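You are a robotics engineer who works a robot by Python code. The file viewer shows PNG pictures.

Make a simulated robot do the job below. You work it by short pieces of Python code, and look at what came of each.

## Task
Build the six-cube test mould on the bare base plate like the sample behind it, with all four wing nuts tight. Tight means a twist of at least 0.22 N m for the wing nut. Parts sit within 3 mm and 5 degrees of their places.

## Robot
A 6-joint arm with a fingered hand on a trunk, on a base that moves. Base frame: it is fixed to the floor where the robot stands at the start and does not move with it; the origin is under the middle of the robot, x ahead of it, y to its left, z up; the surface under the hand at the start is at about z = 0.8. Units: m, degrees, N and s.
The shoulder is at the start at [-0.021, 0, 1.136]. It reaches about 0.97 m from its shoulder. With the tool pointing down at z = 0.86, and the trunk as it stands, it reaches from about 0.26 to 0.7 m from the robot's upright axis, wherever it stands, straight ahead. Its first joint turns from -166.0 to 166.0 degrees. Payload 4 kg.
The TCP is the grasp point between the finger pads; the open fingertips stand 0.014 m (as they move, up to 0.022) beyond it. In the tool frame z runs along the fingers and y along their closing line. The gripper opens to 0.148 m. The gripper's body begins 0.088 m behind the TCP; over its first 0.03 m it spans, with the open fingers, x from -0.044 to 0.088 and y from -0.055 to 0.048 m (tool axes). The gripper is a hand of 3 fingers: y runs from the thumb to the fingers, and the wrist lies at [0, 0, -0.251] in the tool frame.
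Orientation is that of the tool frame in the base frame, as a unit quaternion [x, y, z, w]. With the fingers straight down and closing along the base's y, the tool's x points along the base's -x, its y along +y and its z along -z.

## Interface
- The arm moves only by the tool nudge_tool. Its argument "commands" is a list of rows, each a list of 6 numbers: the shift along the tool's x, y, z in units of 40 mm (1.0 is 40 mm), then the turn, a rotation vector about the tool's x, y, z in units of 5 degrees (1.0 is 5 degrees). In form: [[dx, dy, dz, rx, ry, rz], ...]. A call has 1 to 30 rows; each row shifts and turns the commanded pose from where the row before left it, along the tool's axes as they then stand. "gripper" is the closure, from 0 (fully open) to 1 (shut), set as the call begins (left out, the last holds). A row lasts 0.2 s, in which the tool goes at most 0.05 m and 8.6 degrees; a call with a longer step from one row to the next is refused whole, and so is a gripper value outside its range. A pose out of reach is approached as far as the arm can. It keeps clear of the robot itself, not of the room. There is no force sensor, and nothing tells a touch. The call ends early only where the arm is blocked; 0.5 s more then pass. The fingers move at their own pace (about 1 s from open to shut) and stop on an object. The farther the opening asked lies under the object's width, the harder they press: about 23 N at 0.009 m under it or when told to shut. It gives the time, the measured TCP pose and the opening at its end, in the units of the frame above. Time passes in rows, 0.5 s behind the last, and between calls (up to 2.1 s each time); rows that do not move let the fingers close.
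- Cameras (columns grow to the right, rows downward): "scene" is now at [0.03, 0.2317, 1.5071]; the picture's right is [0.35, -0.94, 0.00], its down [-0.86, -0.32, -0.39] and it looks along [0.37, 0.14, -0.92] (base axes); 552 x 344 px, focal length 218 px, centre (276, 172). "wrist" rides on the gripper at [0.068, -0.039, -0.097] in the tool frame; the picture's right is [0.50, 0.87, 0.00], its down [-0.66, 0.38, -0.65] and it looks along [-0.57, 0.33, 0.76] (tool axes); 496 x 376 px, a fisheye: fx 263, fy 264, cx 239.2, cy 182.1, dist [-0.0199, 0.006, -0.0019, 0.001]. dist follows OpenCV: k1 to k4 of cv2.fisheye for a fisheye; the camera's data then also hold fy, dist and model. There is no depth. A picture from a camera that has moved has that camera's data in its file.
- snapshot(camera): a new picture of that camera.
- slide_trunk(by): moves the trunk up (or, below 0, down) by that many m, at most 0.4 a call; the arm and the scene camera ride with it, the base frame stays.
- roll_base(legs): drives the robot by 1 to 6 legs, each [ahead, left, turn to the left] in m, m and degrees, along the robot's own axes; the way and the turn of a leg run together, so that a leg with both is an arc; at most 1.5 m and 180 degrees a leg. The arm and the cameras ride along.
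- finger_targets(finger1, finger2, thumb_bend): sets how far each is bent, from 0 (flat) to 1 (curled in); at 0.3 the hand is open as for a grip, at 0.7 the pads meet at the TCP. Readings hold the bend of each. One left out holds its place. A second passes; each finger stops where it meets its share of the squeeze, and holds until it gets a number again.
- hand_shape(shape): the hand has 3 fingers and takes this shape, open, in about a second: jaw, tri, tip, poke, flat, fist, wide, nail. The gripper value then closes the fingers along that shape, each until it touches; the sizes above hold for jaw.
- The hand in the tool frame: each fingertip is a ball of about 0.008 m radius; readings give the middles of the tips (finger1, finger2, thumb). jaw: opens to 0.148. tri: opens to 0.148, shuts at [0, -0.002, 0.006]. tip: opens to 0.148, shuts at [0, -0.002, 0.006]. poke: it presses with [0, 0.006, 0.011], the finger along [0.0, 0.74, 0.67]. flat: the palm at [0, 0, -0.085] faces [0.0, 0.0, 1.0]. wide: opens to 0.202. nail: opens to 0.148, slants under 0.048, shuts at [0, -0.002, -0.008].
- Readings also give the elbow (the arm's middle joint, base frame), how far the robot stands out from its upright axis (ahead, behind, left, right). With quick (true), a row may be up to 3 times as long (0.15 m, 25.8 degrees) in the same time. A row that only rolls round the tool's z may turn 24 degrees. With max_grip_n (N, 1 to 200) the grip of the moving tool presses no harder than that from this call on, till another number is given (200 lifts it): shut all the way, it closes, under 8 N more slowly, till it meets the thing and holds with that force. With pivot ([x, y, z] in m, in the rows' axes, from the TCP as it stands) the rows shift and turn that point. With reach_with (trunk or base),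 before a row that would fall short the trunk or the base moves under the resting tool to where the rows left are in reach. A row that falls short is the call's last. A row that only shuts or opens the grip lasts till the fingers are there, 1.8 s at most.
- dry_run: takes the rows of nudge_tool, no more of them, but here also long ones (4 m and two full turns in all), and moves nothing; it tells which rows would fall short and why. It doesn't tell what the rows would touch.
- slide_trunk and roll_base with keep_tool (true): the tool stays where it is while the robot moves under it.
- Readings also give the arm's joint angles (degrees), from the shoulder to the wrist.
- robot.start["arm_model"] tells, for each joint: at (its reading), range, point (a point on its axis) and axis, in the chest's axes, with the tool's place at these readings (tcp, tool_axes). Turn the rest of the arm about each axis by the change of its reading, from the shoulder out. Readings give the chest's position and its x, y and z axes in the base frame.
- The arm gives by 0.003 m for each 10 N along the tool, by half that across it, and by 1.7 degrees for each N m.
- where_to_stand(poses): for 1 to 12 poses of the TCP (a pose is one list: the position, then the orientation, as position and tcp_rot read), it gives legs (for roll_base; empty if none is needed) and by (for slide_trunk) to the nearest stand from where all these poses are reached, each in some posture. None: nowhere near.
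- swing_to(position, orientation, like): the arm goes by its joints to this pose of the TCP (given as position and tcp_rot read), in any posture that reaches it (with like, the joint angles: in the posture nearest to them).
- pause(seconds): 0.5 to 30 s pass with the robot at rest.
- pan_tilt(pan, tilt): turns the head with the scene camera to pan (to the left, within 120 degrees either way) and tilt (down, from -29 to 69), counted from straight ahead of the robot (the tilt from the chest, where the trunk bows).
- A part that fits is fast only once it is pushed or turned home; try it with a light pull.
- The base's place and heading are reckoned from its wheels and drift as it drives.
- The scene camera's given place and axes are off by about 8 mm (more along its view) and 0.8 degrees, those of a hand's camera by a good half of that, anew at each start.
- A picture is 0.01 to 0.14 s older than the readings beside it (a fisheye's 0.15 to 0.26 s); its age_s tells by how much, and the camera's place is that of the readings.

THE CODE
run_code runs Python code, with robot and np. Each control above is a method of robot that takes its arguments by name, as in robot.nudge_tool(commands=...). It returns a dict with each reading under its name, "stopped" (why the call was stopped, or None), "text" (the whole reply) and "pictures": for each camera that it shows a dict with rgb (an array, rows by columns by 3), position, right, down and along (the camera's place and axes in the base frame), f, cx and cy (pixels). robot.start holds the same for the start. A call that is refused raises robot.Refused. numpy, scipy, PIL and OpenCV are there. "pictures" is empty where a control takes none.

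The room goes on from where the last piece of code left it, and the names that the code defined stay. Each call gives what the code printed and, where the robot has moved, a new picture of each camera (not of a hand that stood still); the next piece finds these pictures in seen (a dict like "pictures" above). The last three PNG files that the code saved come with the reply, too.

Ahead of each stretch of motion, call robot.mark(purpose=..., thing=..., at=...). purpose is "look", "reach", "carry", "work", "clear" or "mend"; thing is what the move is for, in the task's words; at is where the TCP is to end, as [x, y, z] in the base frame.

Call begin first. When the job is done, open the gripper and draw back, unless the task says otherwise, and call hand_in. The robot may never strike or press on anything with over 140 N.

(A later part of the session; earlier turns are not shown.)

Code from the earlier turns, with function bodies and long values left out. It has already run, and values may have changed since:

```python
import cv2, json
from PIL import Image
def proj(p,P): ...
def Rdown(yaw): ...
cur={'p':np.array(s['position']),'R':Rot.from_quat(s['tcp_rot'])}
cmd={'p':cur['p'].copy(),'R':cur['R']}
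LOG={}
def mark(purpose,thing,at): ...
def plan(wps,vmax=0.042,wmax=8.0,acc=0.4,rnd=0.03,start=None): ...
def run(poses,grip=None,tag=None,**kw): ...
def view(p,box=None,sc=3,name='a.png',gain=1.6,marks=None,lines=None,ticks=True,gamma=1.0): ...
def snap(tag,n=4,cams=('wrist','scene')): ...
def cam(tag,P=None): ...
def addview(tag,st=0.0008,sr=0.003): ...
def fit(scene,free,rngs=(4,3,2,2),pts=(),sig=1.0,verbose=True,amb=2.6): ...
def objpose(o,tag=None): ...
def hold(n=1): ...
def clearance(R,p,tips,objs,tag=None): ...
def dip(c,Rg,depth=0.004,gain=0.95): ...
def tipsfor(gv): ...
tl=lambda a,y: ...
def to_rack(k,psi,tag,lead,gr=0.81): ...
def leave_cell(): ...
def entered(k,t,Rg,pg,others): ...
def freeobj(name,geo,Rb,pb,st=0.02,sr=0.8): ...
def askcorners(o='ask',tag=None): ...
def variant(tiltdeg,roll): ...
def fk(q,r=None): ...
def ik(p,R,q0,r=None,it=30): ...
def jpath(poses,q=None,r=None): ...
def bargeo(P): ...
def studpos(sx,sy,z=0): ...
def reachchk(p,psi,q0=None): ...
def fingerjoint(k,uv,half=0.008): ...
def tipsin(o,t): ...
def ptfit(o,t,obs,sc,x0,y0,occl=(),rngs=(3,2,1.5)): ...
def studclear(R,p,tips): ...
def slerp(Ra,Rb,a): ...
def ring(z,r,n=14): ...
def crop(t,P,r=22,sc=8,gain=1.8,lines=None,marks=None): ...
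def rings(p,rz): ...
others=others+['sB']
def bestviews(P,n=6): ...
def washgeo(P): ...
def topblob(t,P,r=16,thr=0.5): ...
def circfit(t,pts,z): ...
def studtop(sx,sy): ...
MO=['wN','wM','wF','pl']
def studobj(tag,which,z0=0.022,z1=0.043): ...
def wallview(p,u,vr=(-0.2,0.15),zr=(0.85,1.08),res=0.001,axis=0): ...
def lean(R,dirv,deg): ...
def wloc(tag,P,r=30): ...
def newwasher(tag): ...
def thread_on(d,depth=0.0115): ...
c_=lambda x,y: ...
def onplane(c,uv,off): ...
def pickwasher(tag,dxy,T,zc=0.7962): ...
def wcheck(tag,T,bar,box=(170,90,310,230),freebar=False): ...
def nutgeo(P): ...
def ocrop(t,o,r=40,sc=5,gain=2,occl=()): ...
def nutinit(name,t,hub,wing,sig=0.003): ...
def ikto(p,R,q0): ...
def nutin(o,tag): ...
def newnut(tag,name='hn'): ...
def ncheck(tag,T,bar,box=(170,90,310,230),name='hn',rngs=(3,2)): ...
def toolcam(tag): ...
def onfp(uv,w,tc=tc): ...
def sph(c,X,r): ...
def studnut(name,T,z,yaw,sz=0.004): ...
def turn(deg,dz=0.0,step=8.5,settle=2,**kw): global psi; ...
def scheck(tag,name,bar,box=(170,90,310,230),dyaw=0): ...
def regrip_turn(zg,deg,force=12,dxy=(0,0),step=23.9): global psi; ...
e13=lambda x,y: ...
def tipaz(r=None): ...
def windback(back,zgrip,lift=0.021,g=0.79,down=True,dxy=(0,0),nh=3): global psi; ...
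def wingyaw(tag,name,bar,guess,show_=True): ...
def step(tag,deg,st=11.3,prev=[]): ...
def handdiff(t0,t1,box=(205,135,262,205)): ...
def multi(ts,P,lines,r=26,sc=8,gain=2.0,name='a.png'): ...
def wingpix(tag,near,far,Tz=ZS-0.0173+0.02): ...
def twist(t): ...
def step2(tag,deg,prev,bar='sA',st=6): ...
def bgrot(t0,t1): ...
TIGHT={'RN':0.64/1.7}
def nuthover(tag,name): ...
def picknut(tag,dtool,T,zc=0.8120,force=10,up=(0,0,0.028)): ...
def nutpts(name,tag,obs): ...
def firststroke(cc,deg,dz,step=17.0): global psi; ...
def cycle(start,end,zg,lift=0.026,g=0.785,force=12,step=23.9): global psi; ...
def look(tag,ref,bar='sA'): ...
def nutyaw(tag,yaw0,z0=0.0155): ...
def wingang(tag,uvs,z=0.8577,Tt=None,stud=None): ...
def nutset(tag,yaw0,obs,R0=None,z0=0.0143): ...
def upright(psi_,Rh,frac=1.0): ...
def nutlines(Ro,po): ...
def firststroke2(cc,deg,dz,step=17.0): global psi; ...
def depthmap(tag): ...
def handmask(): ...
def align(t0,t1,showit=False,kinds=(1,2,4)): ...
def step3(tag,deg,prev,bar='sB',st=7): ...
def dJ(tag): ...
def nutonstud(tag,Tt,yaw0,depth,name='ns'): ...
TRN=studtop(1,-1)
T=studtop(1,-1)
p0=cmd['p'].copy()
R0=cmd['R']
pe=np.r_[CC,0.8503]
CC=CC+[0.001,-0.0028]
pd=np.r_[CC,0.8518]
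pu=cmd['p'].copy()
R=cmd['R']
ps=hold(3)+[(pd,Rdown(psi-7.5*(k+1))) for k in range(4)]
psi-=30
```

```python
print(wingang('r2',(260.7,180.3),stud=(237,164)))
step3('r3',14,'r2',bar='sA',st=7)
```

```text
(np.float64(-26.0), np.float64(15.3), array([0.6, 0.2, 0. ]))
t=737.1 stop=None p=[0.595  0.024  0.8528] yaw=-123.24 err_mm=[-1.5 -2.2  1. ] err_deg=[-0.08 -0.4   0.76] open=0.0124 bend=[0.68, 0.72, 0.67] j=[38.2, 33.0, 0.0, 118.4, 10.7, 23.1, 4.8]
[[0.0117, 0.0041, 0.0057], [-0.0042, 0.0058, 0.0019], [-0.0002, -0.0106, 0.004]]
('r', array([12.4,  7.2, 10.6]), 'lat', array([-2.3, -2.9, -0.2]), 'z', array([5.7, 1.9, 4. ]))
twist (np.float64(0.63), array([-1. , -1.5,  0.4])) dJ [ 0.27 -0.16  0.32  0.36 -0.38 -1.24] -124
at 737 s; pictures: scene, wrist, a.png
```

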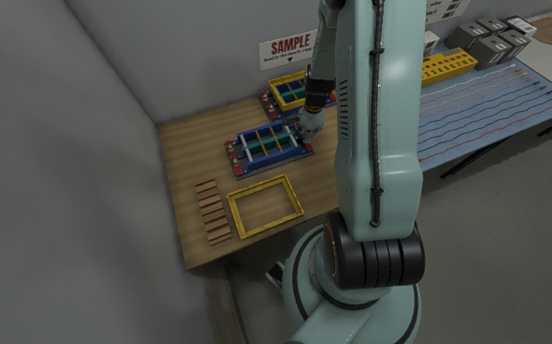

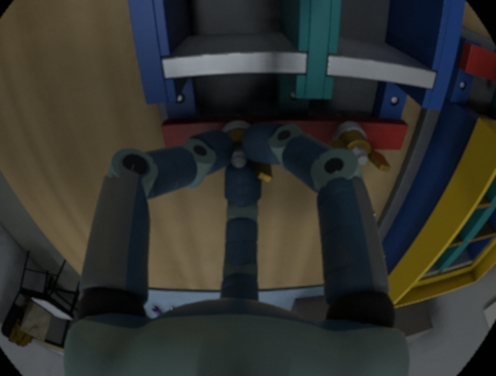

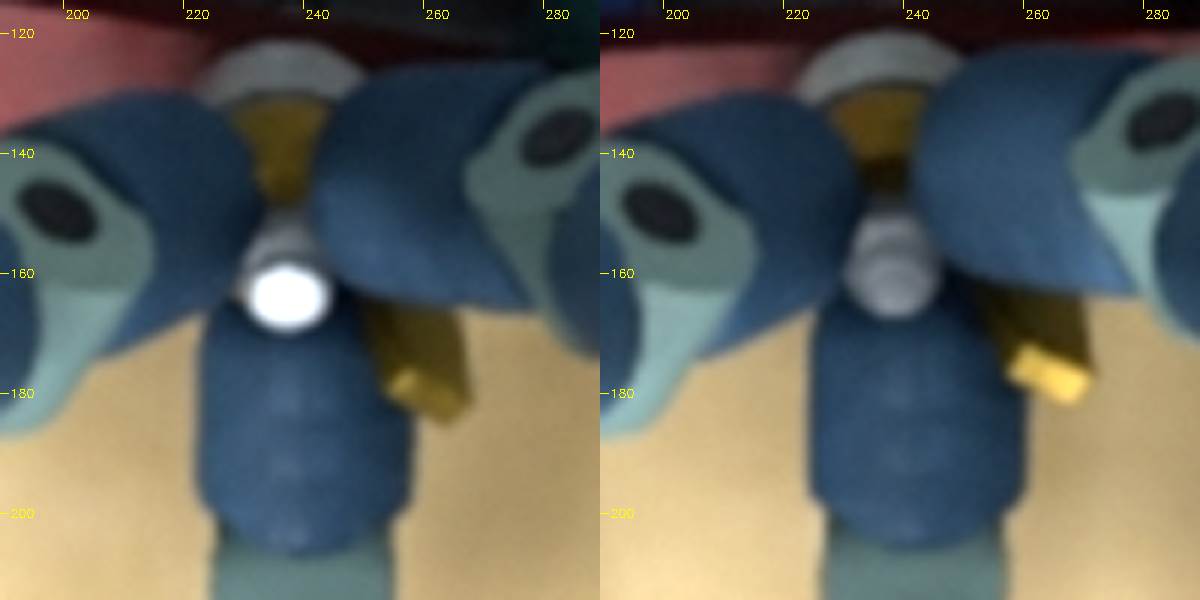

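```python
print(wingang('r3',(264.5,177),stud=(238,162)))
step3('r4',14,'r3',bar='sA',st=7)
```

```text
(np.float64(-33.9), np.float64(15.9), array([0.4, 0.3, 0. ]))
t=738.4 stop=None p=[0.5923 0.0232 0.8512] yaw=-136.52 err_mm=[-4.2 -3.  -0.6] err_deg=[-0.13 -0.39  1.48] open=0.0120 bend=[0.67, 0.72, 0.67] j=[38.4, 32.9, 0.0, 118.6, 11.0, 23.0, 17.7]
[[0.0157, 0.0032, 0.0063], [-0.0029, 0.0046, 0.0022], [-0.0002, -0.0106, 0.004]]
('r', array([16. ,  5.4, 10.6]), 'lat', array([-5.1, -2.5, -0.2]), 'z', array([6.3, 2.2, 4. ]))
twist (np.float64(1.26), array([-3.3, -2.2,  0.2])) dJ [ 0.59 -0.23  0.62  1.13 -0.44 -2.91] -138
at 738 s; pictures: scene, wrist, a.png
```

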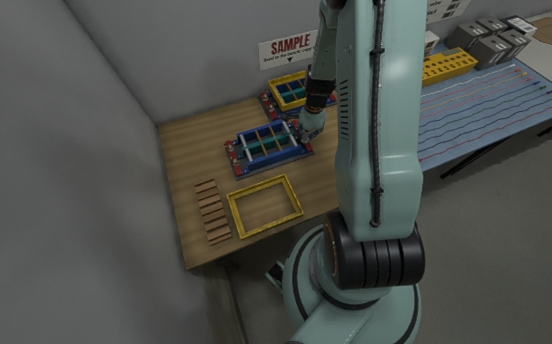

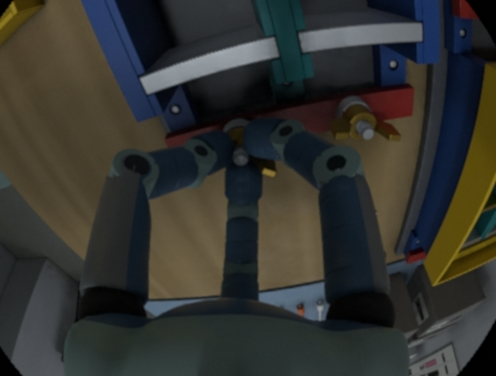

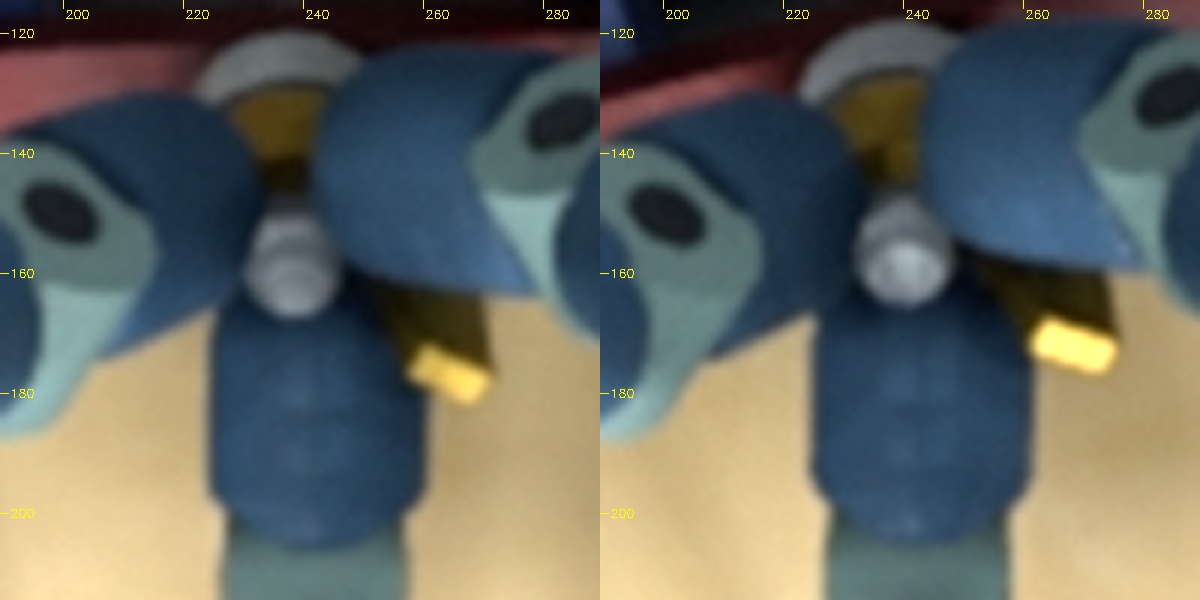

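```python
print(wingang('r4',(268.3,172),stud=(240,160))); TIGHT['RN']=0.6
p0=cmd['p'].copy(); mark('clear','wing nut',np.r_[CC,0.88])
ps=hold(2)+[(p0,Rdown(-131)),(p0+[0,0,0.002],Rdown(-123)),(p0+[0,0,0.008],Rdown(-116)),(p0+[0,0,0.018],Rdown(-113)),(p0+[0,0,0.030],Rdown(-111))]
r=run(ps,grip=0.785); print(tipaz())
T=studtop(1,1); CC=np.array([0.6626,0.0272]); pd=np.r_[CC,0.8513]
if not r['stopped'] and np.linalg.norm(cur['p']-cmd['p'])<0.005:
    mark('reach','wing nut',pd)
    ps=plan([(np.r_[CC,0.880],Rdown(-78))],vmax=0.025,wmax=8.4,acc=0.6)
    run(ps+[ps[-1]]*2); psi=-78; print(tipaz())
    look('r5','m28','sA'); a=nutonstud('r5',T,163.7,0.0175); b=nutonstud('r5',TRN,-40,0.0175)
```

```text
(np.float64(-39.1), np.float64(15.5), array([0.4, 0.3, 0. ]))
t=740.9 stop=None p=[0.5962 0.0263 0.8829] yaw=-110.97 err_mm=[-0.3  0.1  1.1] err_deg=[-0.1  -0.05  0.03] open=0.0326 bend=[0.61, 0.61, 0.61] j=[38.3, 29.1, 0.0, 118.5, 9.3, 27.1, -6.1]
('r', array([24.3, 24.2, 24.1]), 'lat', array([-1.2,  0. , -0.1]), 'z', array([5.6, 5.4, 6. ]))
t=742.4 stop=None p=[0.6614 0.0268 0.8804] yaw=-77.72 err_mm=[-1.2 -0.4  0.4] err_deg=[-0.08  0.24  0.28] open=0.0326 bend=[0.61, 0.61, 0.61] j=[35.6, 35.1, 0.0, 105.0, 6.8, 34.7, -33.9]
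('r', array([24.3, 24.2, 24.1]), 'lat', array([-1.2,  0. , -0.1]), 'z', array([5.6, 5.4, 6. ]))
twist (np.float64(0.0), array([ 0.5,  1.5, -0. ])) hand - stud [ 0.6  1.4 24.3]
r5 yaw 165.1 [  0.6   0.4 -17.5]
r5 yaw -38.1 [  1.    0.4 -17.8]
at 742 s; pictures: scene, wrist, a.png, tmp_.png
```

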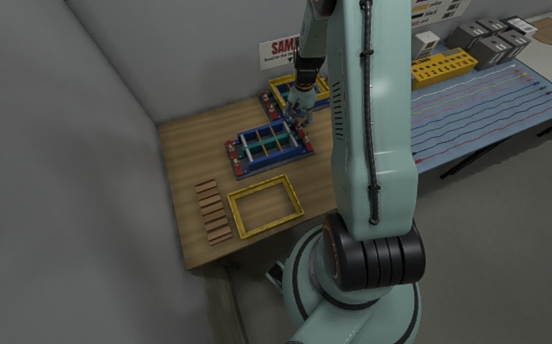

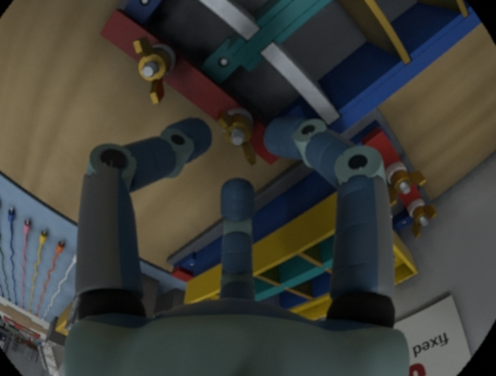

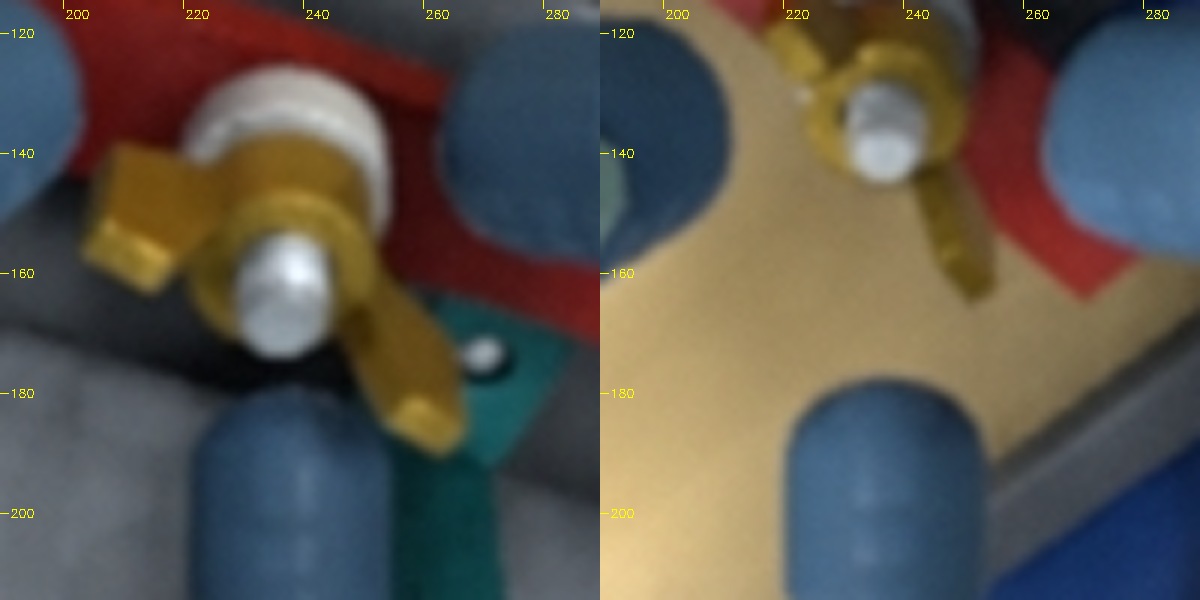

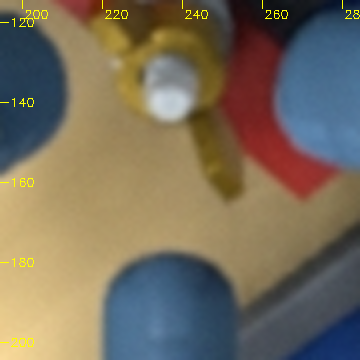

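```python
CC=CC+[0,-0.0005]; pd=np.r_[CC,0.8514]; pu=cmd['p'].copy(); R=cmd['R']
mark('work','wing nut',pd)
run([(np.r_[CC,pu[2]-0.007],R),(np.r_[CC,pu[2]-0.019],R),(pd,R)]); print(tipaz())
ps=hold(3)+[(pd,Rdown(psi-8*(k+1))) for k in range(4)]; psi-=32
run(ps+[ps[-1]]*4,grip=1.0,max_grip_n=12); print(tipaz()); look('r6','r4','sA')
```

```text
t=743.4 stop=None p=[0.6621 0.0284 0.852 ] yaw=-77.88 err_mm=[-0.5  1.7  0.6] err_deg=[-0.08  0.08  0.12] open=0.0323 bend=[0.62, 0.61, 0.61] j=[35.4, 38.5, 0.0, 104.8, 7.5, 31.5, -34.5]
('r', array([24.2, 24.2, 24.1]), 'lat', array([ 0.3,  0. , -0.1]), 'z', array([6.1, 5.4, 6. ]))
t=746.2 stop=None p=[0.6637 0.0241 0.852 ] yaw=-109.50 err_mm=[ 1.1 -2.6  0.6] err_deg=[-0.46 -0.12  0.5 ] open=0.0164 bend=[0.69, 0.71, 0.65] j=[35.6, 38.4, 0.0, 104.9, 7.1, 31.0, -2.8]
('r', array([11.5,  8.7, 13.6]), 'lat', array([-1.7, -3.5, -0.1]), 'z', array([4.1, 3.2, 2.5]))
twist (np.float64(0.59), array([ 0.7, -2.3,  0.4])) hand - stud [ 0.9 -2.8 -3.9]
at 746 s; pictures: scene, wrist, a.png
```

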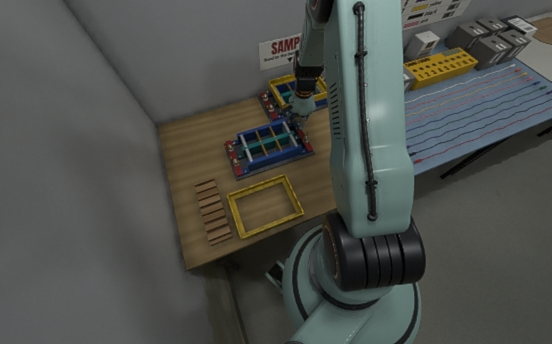

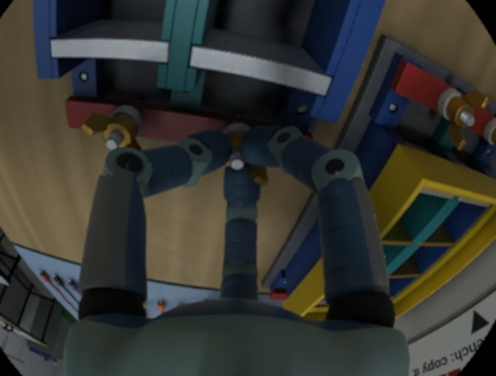

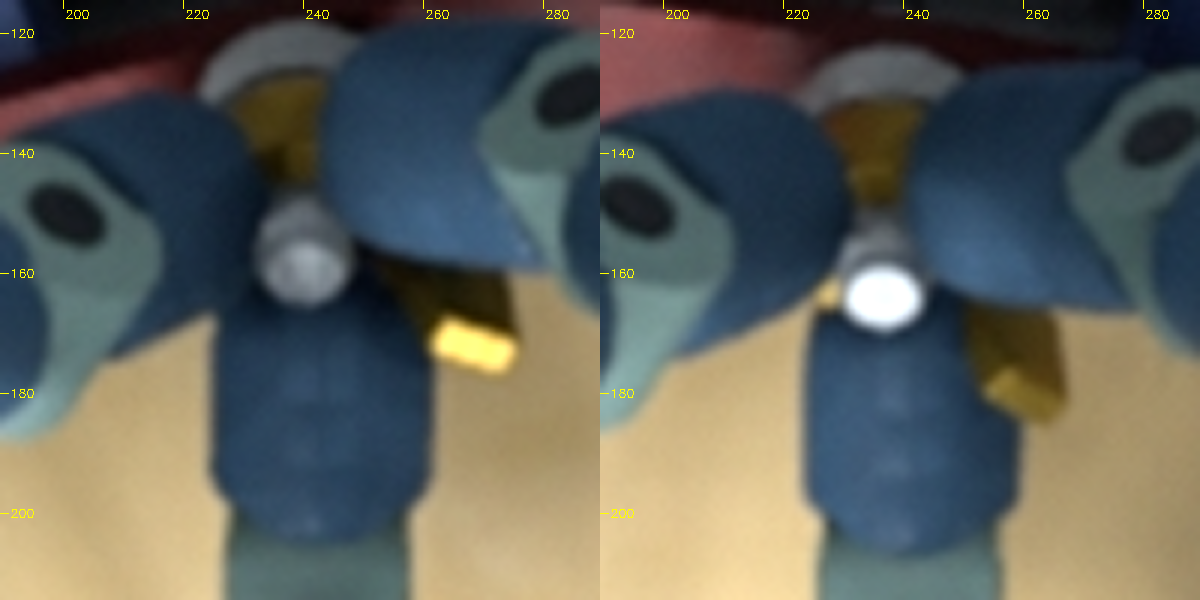

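```python
print(wingang('r6',(260.3,180.5),stud=(236.7,164)))
step3('r7',14,'r6',bar='sA',st=7)
```

```text
(np.float64(-26.0), np.float64(15.2), array([0.1, 0.4, 0. ]))
t=747.5 stop=None p=[0.6626 0.0224 0.8537] yaw=-123.40 err_mm=[-0.  -4.3  2.3] err_deg=[-0.32 -0.13  0.6 ] open=0.0154 bend=[0.68, 0.72, 0.65] j=[35.9, 38.2, 0.0, 105.1, 7.4, 31.0, 10.8]
[[0.0099, 0.0077, 0.0053], [-0.005, 0.0035, 0.0012], [0.0001, -0.0118, 0.0029]]
('r', array([12.5,  6.1, 11.8]), 'lat', array([ 1.7, -0.5,  0.1]), 'z', array([5.3, 1.2, 2.9]))
twist (np.float64(0.45), array([-0.2, -3.9,  1.4])) dJ [ 0.45 -0.07 -0.14  0.03  0.21 -0.91] -124
at 748 s; pictures: scene, wrist, a.png
```

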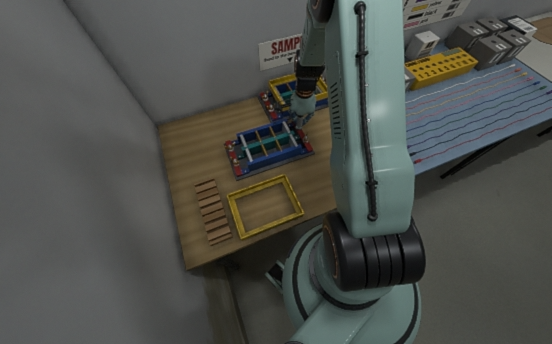

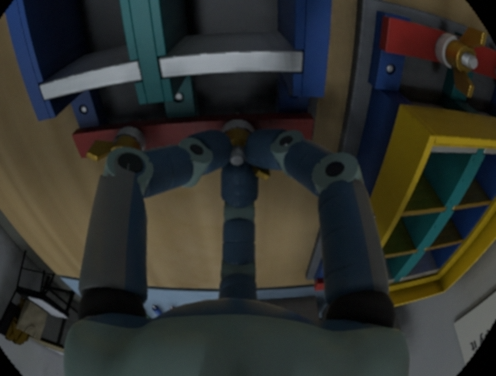

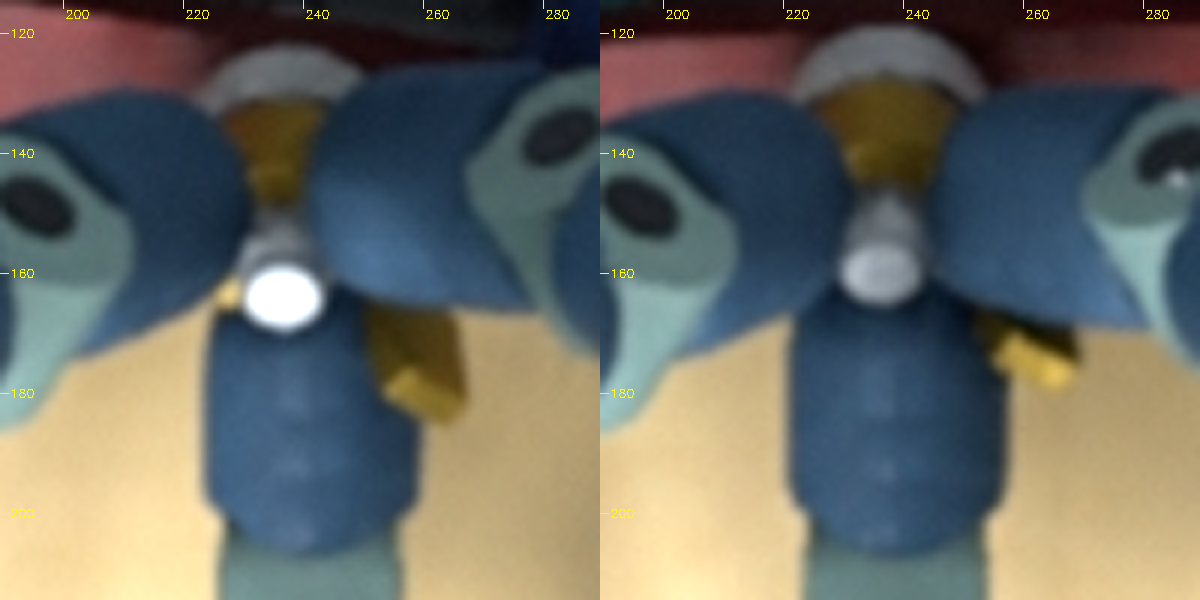

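```python
print(wingang('r7',(262.2,174.7),stud=(236.5,160)))
step3('r8',14,'r7',bar='sA',st=7)
```

```text
(np.float64(-34.0), np.float64(15.3), array([0. , 0.5, 0. ]))
t=748.8 stop=None p=[0.6595 0.0207 0.8532] yaw=-137.13 err_mm=[-3.1 -6.   1.8] err_deg=[-0.38 -0.34  0.87] open=0.0152 bend=[0.67, 0.73, 0.66] j=[36.0, 38.0, 0.0, 105.6, 7.4, 30.7, 24.3]
[[0.0127, 0.0059, 0.006], [-0.0028, 0.0047, 0.0003], [0.0001, -0.0118, 0.0029]]
('r', array([14. ,  5.5, 11.8]), 'lat', array([-1.2, -2.7,  0.1]), 'z', array([6. , 0.3, 2.9]))
twist (np.float64(0.7), array([-3.3, -5.5,  1.1])) dJ [ 0.7  -0.17  0.23  0.04  0.13 -1.43] -138
at 749 s; pictures: scene, wrist, a.png
```

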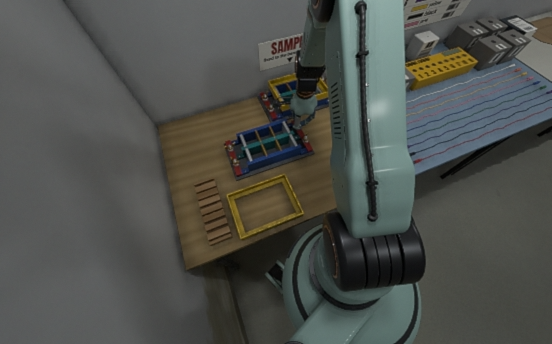

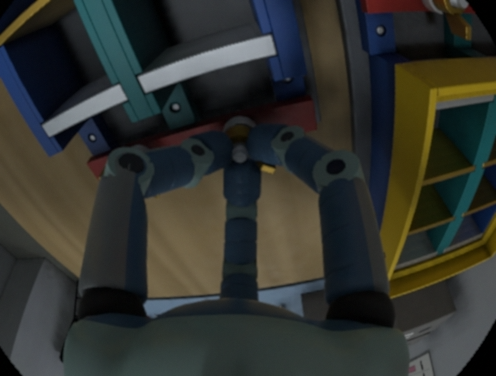

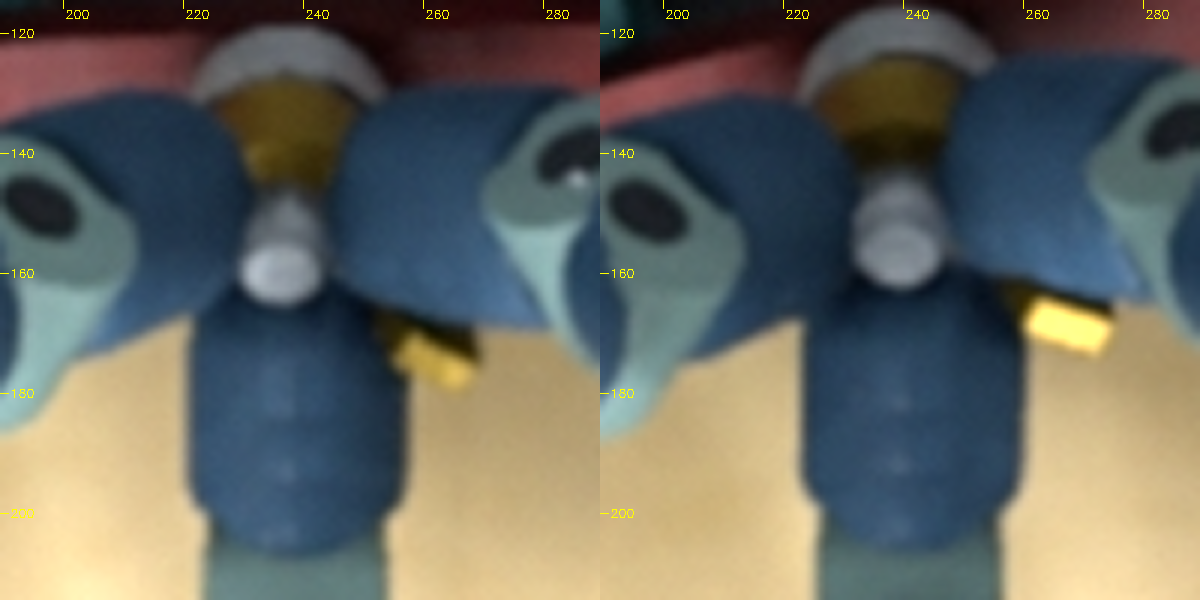

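```python
print(wingang('r8',(267.7,168.7),stud=(239.5,157))); TIGHT['RF']=0.45
def seenin(P,maxd=0.4):
    out=[]
    for t in LOG:
        try:
            c=cam(t); uv=proj(c,np.array(P,float)); hm=HM
            ok=[(5<a<490 and 5<b<370 and not hm[int(b),int(a)]) for a,b in uv]
            d=np.linalg.norm(c['position']-np.mean(P,0))
            if d<maxd: out.append((sum(ok),t,round(d,2)))
        except Exception as e: pass
    return sorted(out,reverse=True)
HM=handmask()
g=np.linspace(0,1,5)
Pc=[(0.35+0.15*a,v,0.82) for a in g for v in(0.155,0.365)]+[(u,0.155+0.21*a,0.82) for a in g for u in(0.35,0.5)]
print(seenin(Pc)[:25])
Ps=[(0.75+0.15*a,v,0.88) for a in g for v in(-0.153,0.057)]+[(u,-0.153+0.21*a,0.88) for a in g for u in(0.75,0.9)]
print(seenin(Ps)[:25])
view(LOG['r8']['scene'],box=(180,50,360,260),sc=5,gain=1.6,name='a.png');
```

```text
(np.float64(-38.8), np.float64(15.3), array([0.2, 0.4, 0. ]))
[(np.int64(16), 'a1b', np.float64(0.35)), (np.int64(16), 'a1', np.float64(0.35)), (np.int64(15), 'h3', np.float64(0.31)), (np.int64(14), 't2', np.float64(0.39)), (12, 'q6', np.float64(0.29)), (12, 'q5', np.float64(0.29)), (np.int64(12), 'n22', np.float64(0.36)), (11, 'q7', np.float64(0.29)), (np.int64(11), 'q3', np.float64(0.28)), (11, 'q17', np.float64(0.28)), (11, 'q16', np.float64(0.28)), (11, 'q15', np.float64(0.29)), (11, 'o9', np.float64(0.34)), (11, 'o7', np.float64(0.35)), (np.int64(11), 'n39', np.float64(0.35)), (11, 'n19', np.float64(0.37)), (11, 'n17', np.float64(0.37)), (11, 'n16', np.float64(0.37)), (11, 'n15', np.float64(0.37)), (np.int64(10), 'q4', np.float64(0.27)), (10, 'o6', np.float64(0.35)), (10, 'n18', np.float64(0.38)), (10, 'n14', np.float64(0.37)), (10, 'n13', np.float64(0.37)), (np.int64(10), 'h4', np.float64(0.3))]
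[(np.int64(9), 'm20', np.float64(0.21)), (np.int64(9), 'k4', np.float64(0.35)), (np.int64(9), 'k3', np.float64(0.35)), (np.int64(9), 'f3', np.float64(0.4)), (np.int64(9), 'f2', np.float64(0.39)), (np.int64(8), 'w14', np.float64(0.24)), (np.int64(8), 'w13', np.float64(0.24)), (np.int64(8), 'r3', np.float64(0.28)), (np.int64(8), 'n35', np.float64(0.28)), (np.int64(8), 'n24', np.float64(0.28)), (np.int64(8), 'k6', np.float64(0.34)), (np.int64(8), 'k5', np.float64(0.34)), (np.int64(8), 'f4r', np.float64(0.38)), (np.int64(8), 'f4', np.float64(0.39)), (np.int64(7), 'w17', np.float64(0.29)), (7, 't1', np.float64(0.39)), (np.int64(7), 'r8', np.float64(0.22)), (np.int64(7), 'r7', np.float64(0.23)), (np.int64(7), 'r6', np.float64(0.25)), (np.int64(7), 'r2', np.float64(0.3)), (np.int64(7), 'n30', np.float64(0.31)), (np.int64(7), 'k6r', np.float64(0.33)), (np.int64(7), 'h6r', np.float64(0.34)), (np.int64(6), 'w18', np.float64(0.29)), (np.int64(6), 'w12', np.float64(0.19))]
at 749 s; pictures: a.png
```

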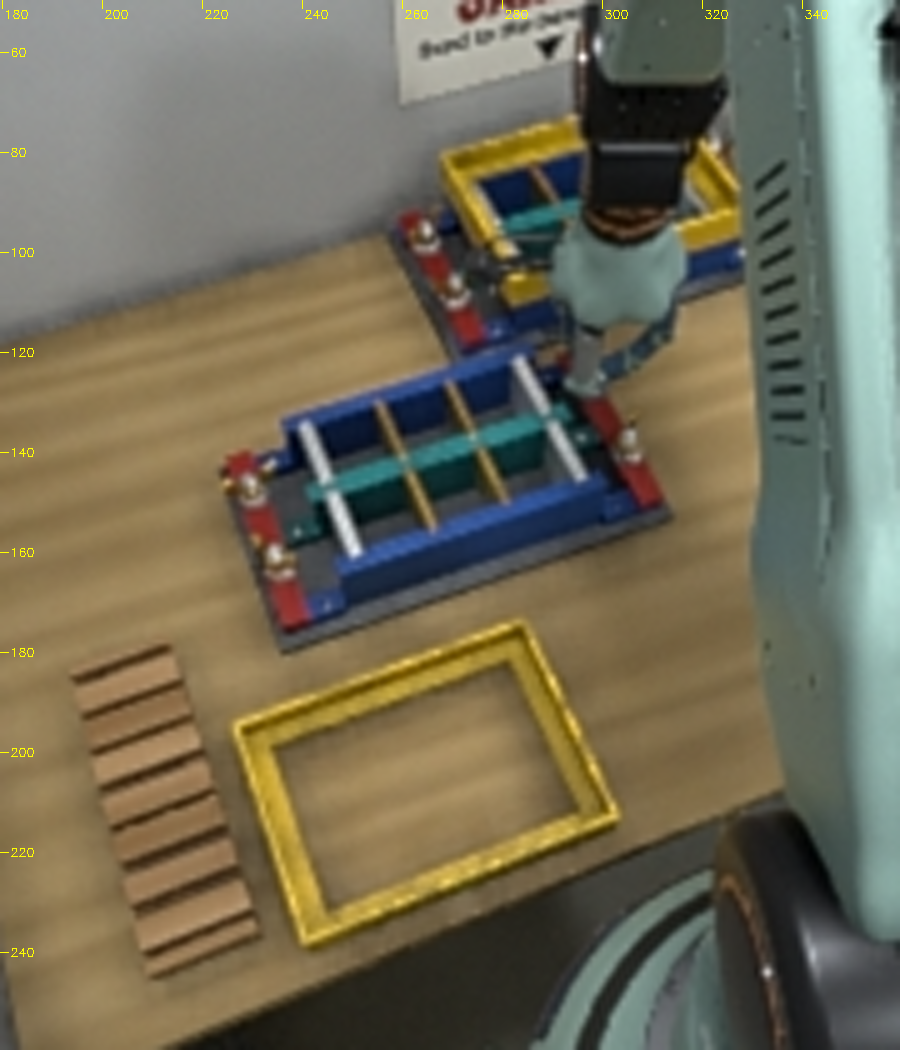

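```python
def mosaic(tags,name,sc=1.4,gain=2):
    ims=[]
    for t in tags:
        im=view(cam(t),sc=sc,gain=gain,name=None); cv2.putText(im,t,(20,50),0,0.9,(255,255,255),2); ims.append(im)
    Image.fromarray(np.vstack([np.hstack(ims[i:i+2]) for i in range(0,len(ims),2)])).save(name)
mosaic(['a1b','h3','t2','q6','n22','q3'],'a.png'); mosaic(['m20','w14','w12','r8','m28','r5'],'b.png')
```

```text
at 749 s; pictures: a.png, b.png
```

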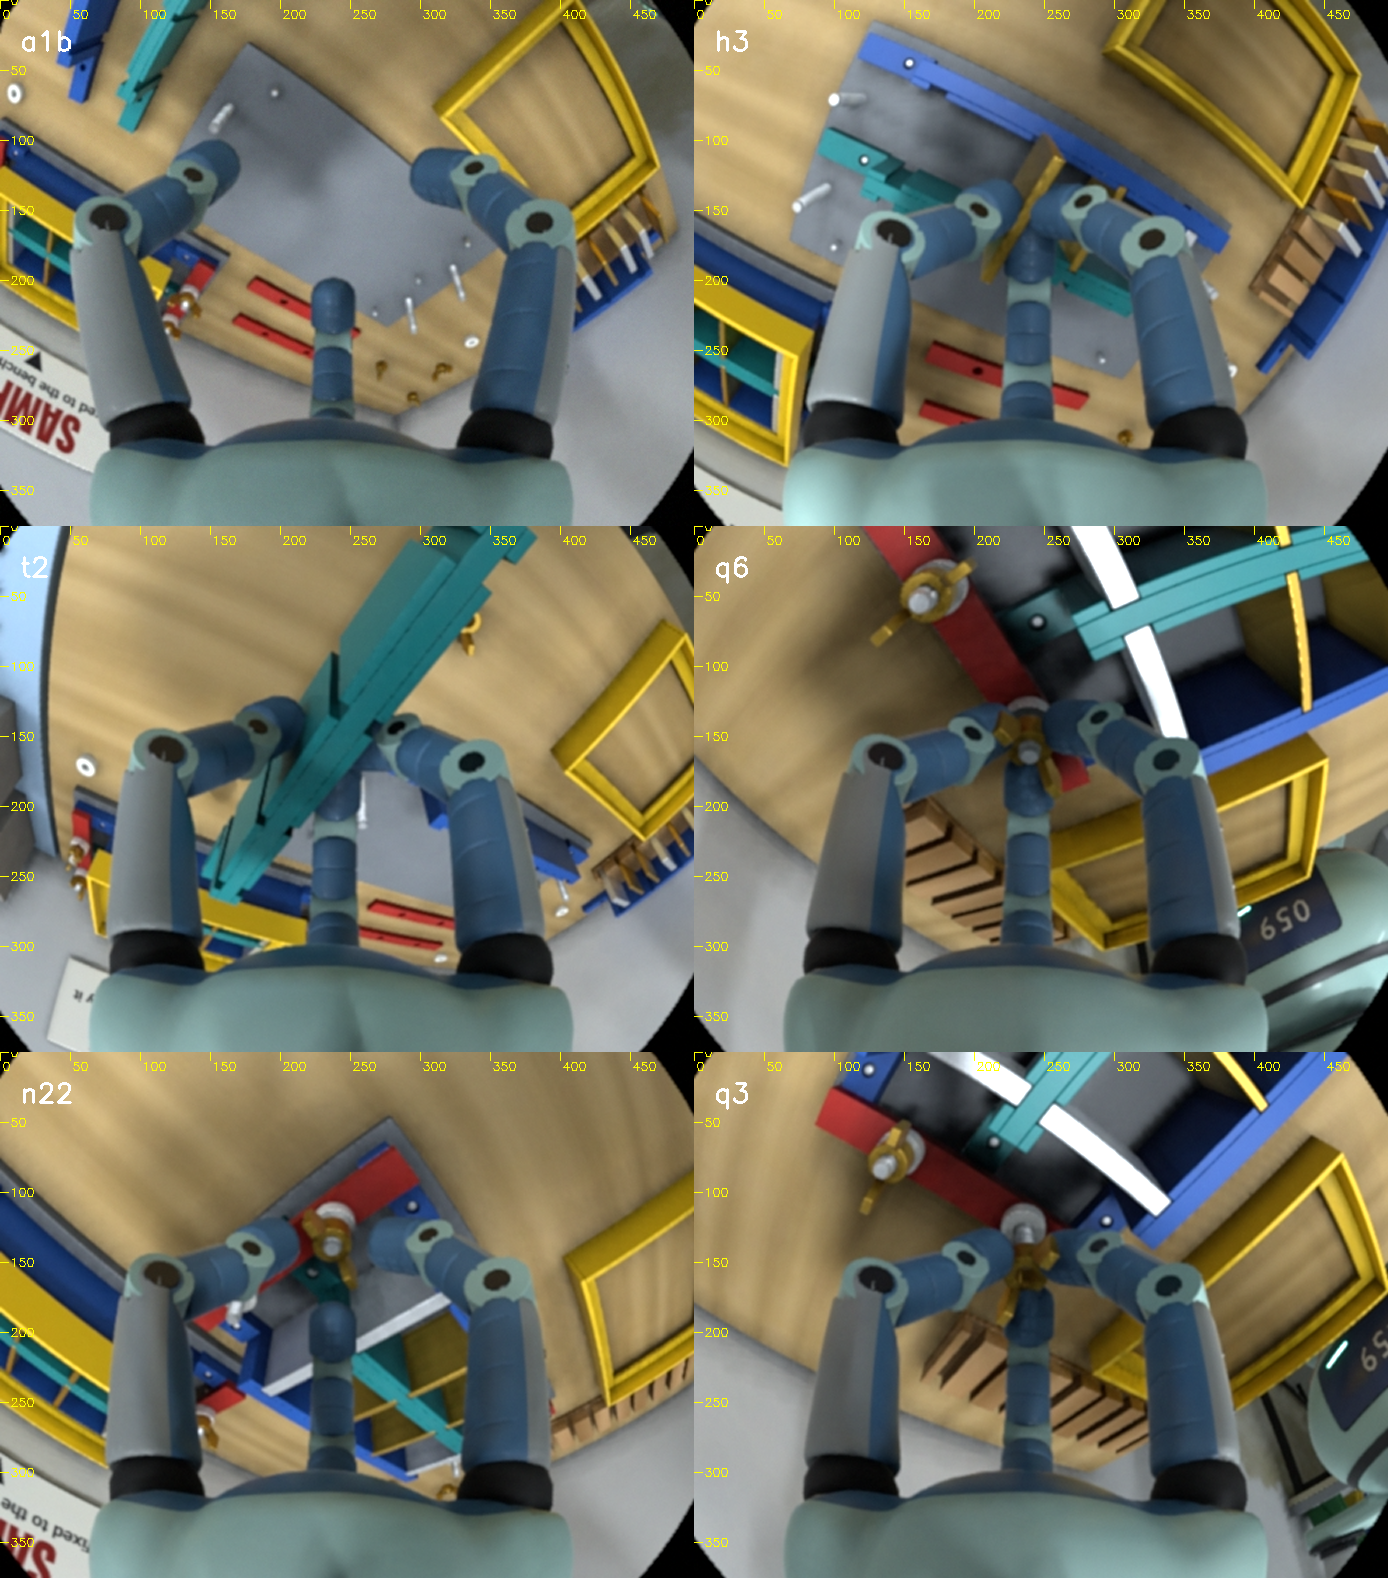

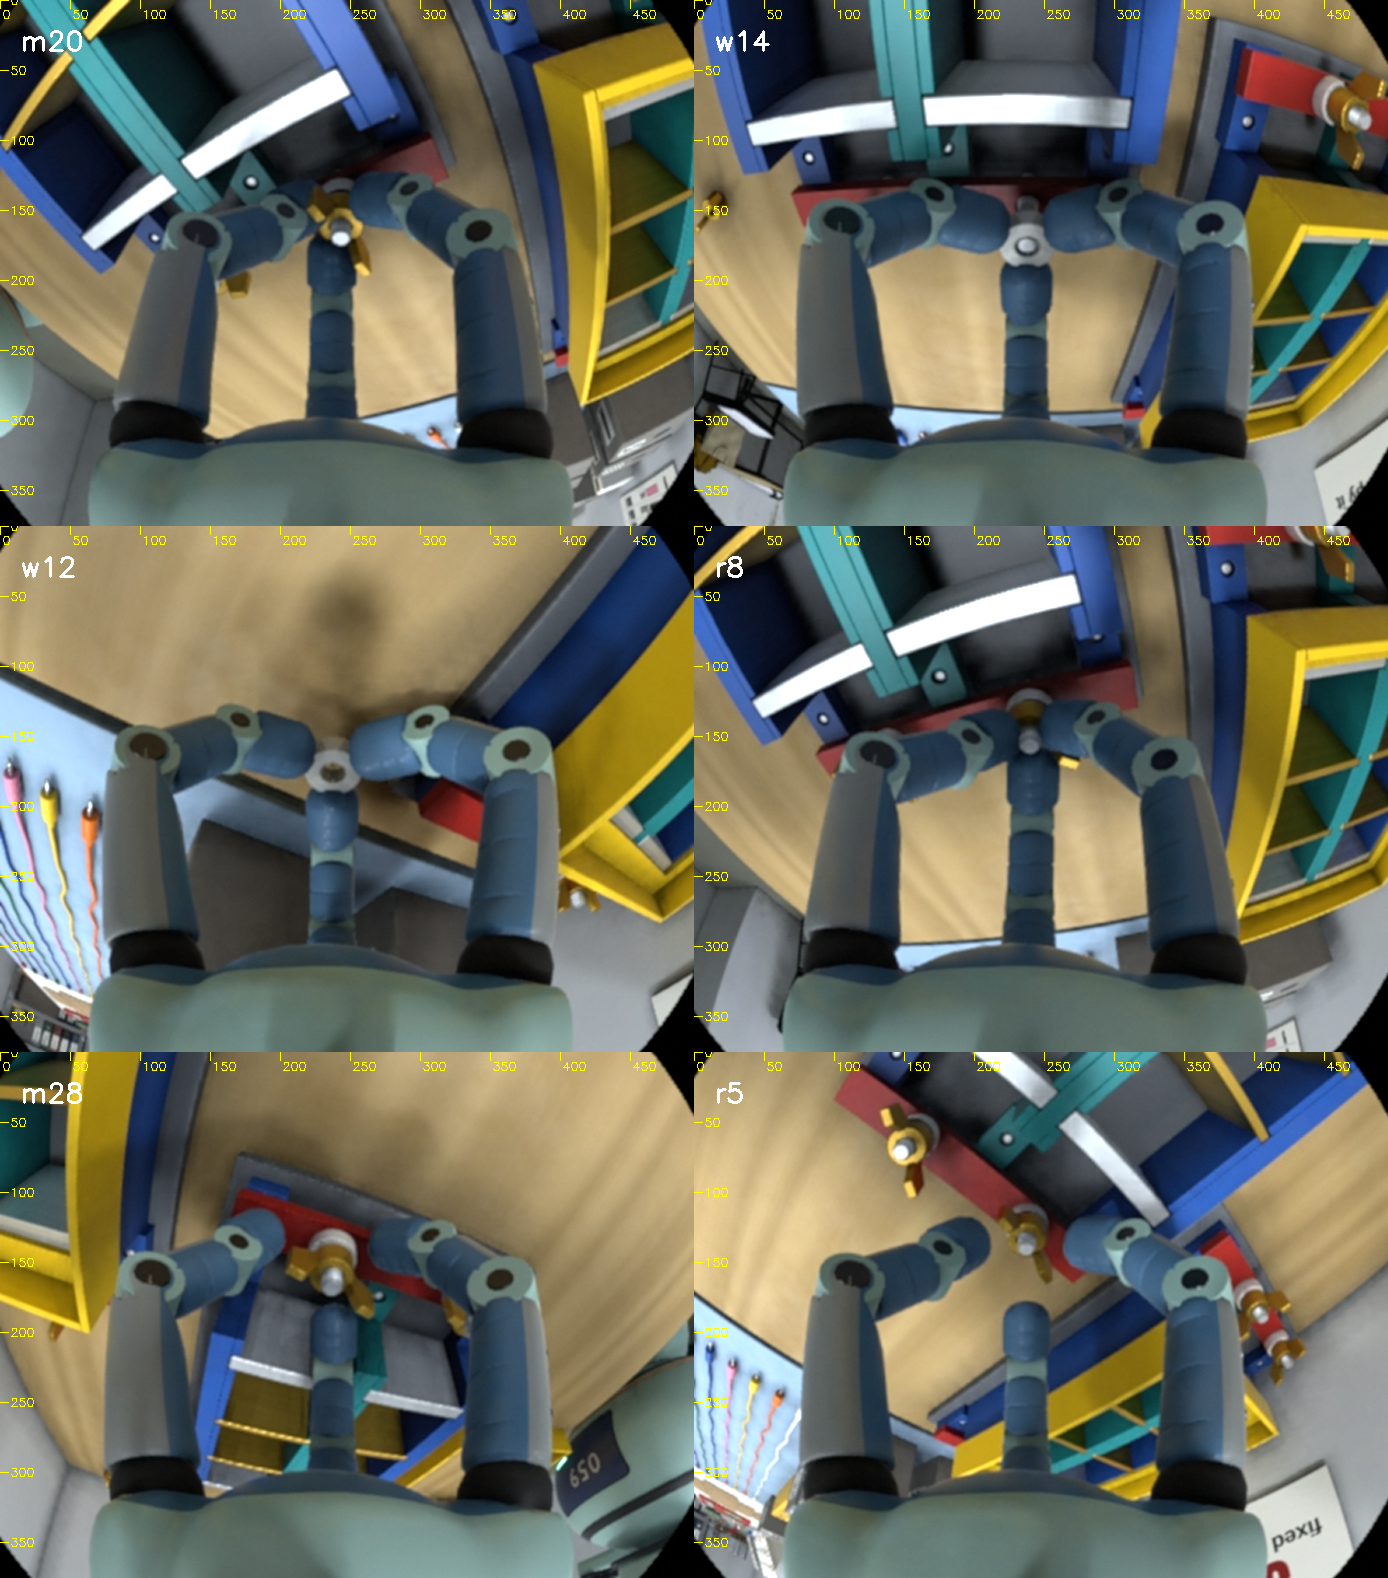

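```python
def zooms(items,name,sc=4,gain=2,cols=3,r=50):
    ims=[]
    for t,P in items:
        c=cam(t); uv=proj(c,np.array([P],float))[0]; x0=int(np.clip(uv[0]-r,0,496-2*r)); y0=int(np.clip(uv[1]-r,0,376-2*r))
        im=view(c,box=(x0,y0,x0+2*r,y0+2*r),sc=sc,gain=gain,name=None); cv2.putText(im,t,(30,2*r*sc-12),0,0.8,(255,255,255),2); ims.append(im)
    Image.fromarray(np.vstack([np.hstack(ims[i:i+cols]) for i in range(0,len(ims),cols)])).save(name)
for P in [(0.49,0.35,0.82),(0.49,0.17,0.82),(0.36,0.35,0.82),(0.36,0.17,0.82)]:
    print(P,[(t,d) for n,t,d in sorted(seenin([P,np.add(P,(0.01,0.01,0)),np.add(P,(-0.01,-0.01,0))]),key=lambda x:x[2]) if n==3][:14])
zooms([('q3',(0.40,0.17,0.81)),('q6',(0.40,0.17,0.81)),('h3',(0.37,0.34,0.81)),('r8',(0.79,-0.14,0.87)),('w12',(0.80,-0.14,0.87)),('m28',(0.80,0.04,0.87))],'a.png',sc=4,r=55)
```

```text
(0.49, 0.35, 0.82) [('i2', np.float64(0.15)), ('q9', np.float64(0.18)), ('i1', np.float64(0.18)), ('h1', np.float64(0.19)), ('e3', np.float64(0.19)), ('e2', np.float64(0.19)), ('f1', np.float64(0.2)), ('e8', np.float64(0.2)), ('e7', np.float64(0.2)), ('e1', np.float64(0.2)), ('e6', np.float64(0.23)), ('l1', np.float64(0.24)), ('f4r', np.float64(0.24)), ('e5', np.float64(0.24))]
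(0.49, 0.17, 0.82) [('p4', np.float64(0.16)), ('p3', np.float64(0.16)), ('p2', np.float64(0.17)), ('t5', np.float64(0.18)), ('t4', np.float64(0.19)), ('p1', np.float64(0.19)), ('i6r', np.float64(0.19)), ('n28', np.float64(0.22)), ('i6', np.float64(0.22)), ('t3', np.float64(0.23)), ('q4', np.float64(0.23)), ('q3', np.float64(0.23)), ('n31', np.float64(0.23)), ('n27', np.float64(0.23))]
(0.36, 0.35, 0.82) [('i2', np.float64(0.22)), ('i1', np.float64(0.24)), ('h1', np.float64(0.26)), ('f1', np.float64(0.28)), ('e3', np.float64(0.29)), ('e2', np.float64(0.29)), ('e1', np.float64(0.3)), ('q10', np.float64(0.32)), ('o15', np.float64(0.39)), ('h3', np.float64(0.39)), ('o10', np.float64(0.4))]
(0.36, 0.17, 0.82) [('t2', np.float64(0.33)), ('n19', np.float64(0.34)), ('n17', np.float64(0.34)), ('n16', np.float64(0.34)), ('n15', np.float64(0.34)), ('n14', np.float64(0.34)), ('n13', np.float64(0.34)), ('q9', np.float64(0.35)), ('q8', np.float64(0.35)), ('q7', np.float64(0.35)), ('q17', np.float64(0.35)), ('q16', np.float64(0.35)), ('n18', np.float64(0.35)), ('q6', np.float64(0.36))]
at 749 s; pictures: a.png
```

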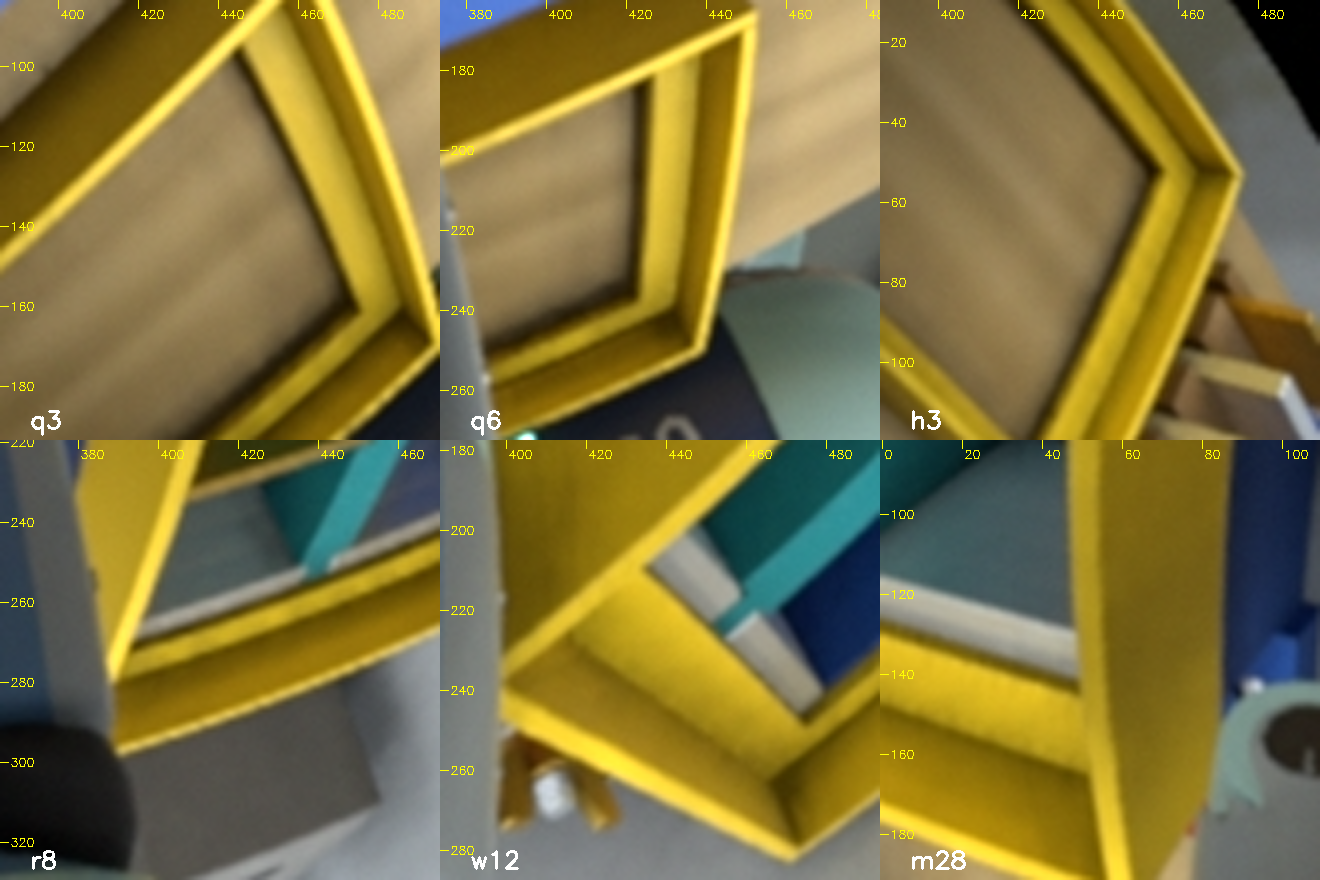

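```python
print(objpose('sp','r8'), objpose('pl','r8'))
mosaic(['i2','i1','h1','f1','e2','p3'],'a.png')
```

```text
(array([[-0.0078,  1.    ,  0.    ],
       [-1.    , -0.0078,  0.    ],
       [ 0.    ,  0.    ,  1.    ]]), array([ 0.8251, -0.0479,  0.8   ])) (array([[-0.0191,  0.9998,  0.    ],
       [-0.9998, -0.0191,  0.    ],
       [ 0.    ,  0.    ,  1.    ]]), array([0.6317, 0.1642, 0.8   ]))
at 749 s; pictures: a.png
```

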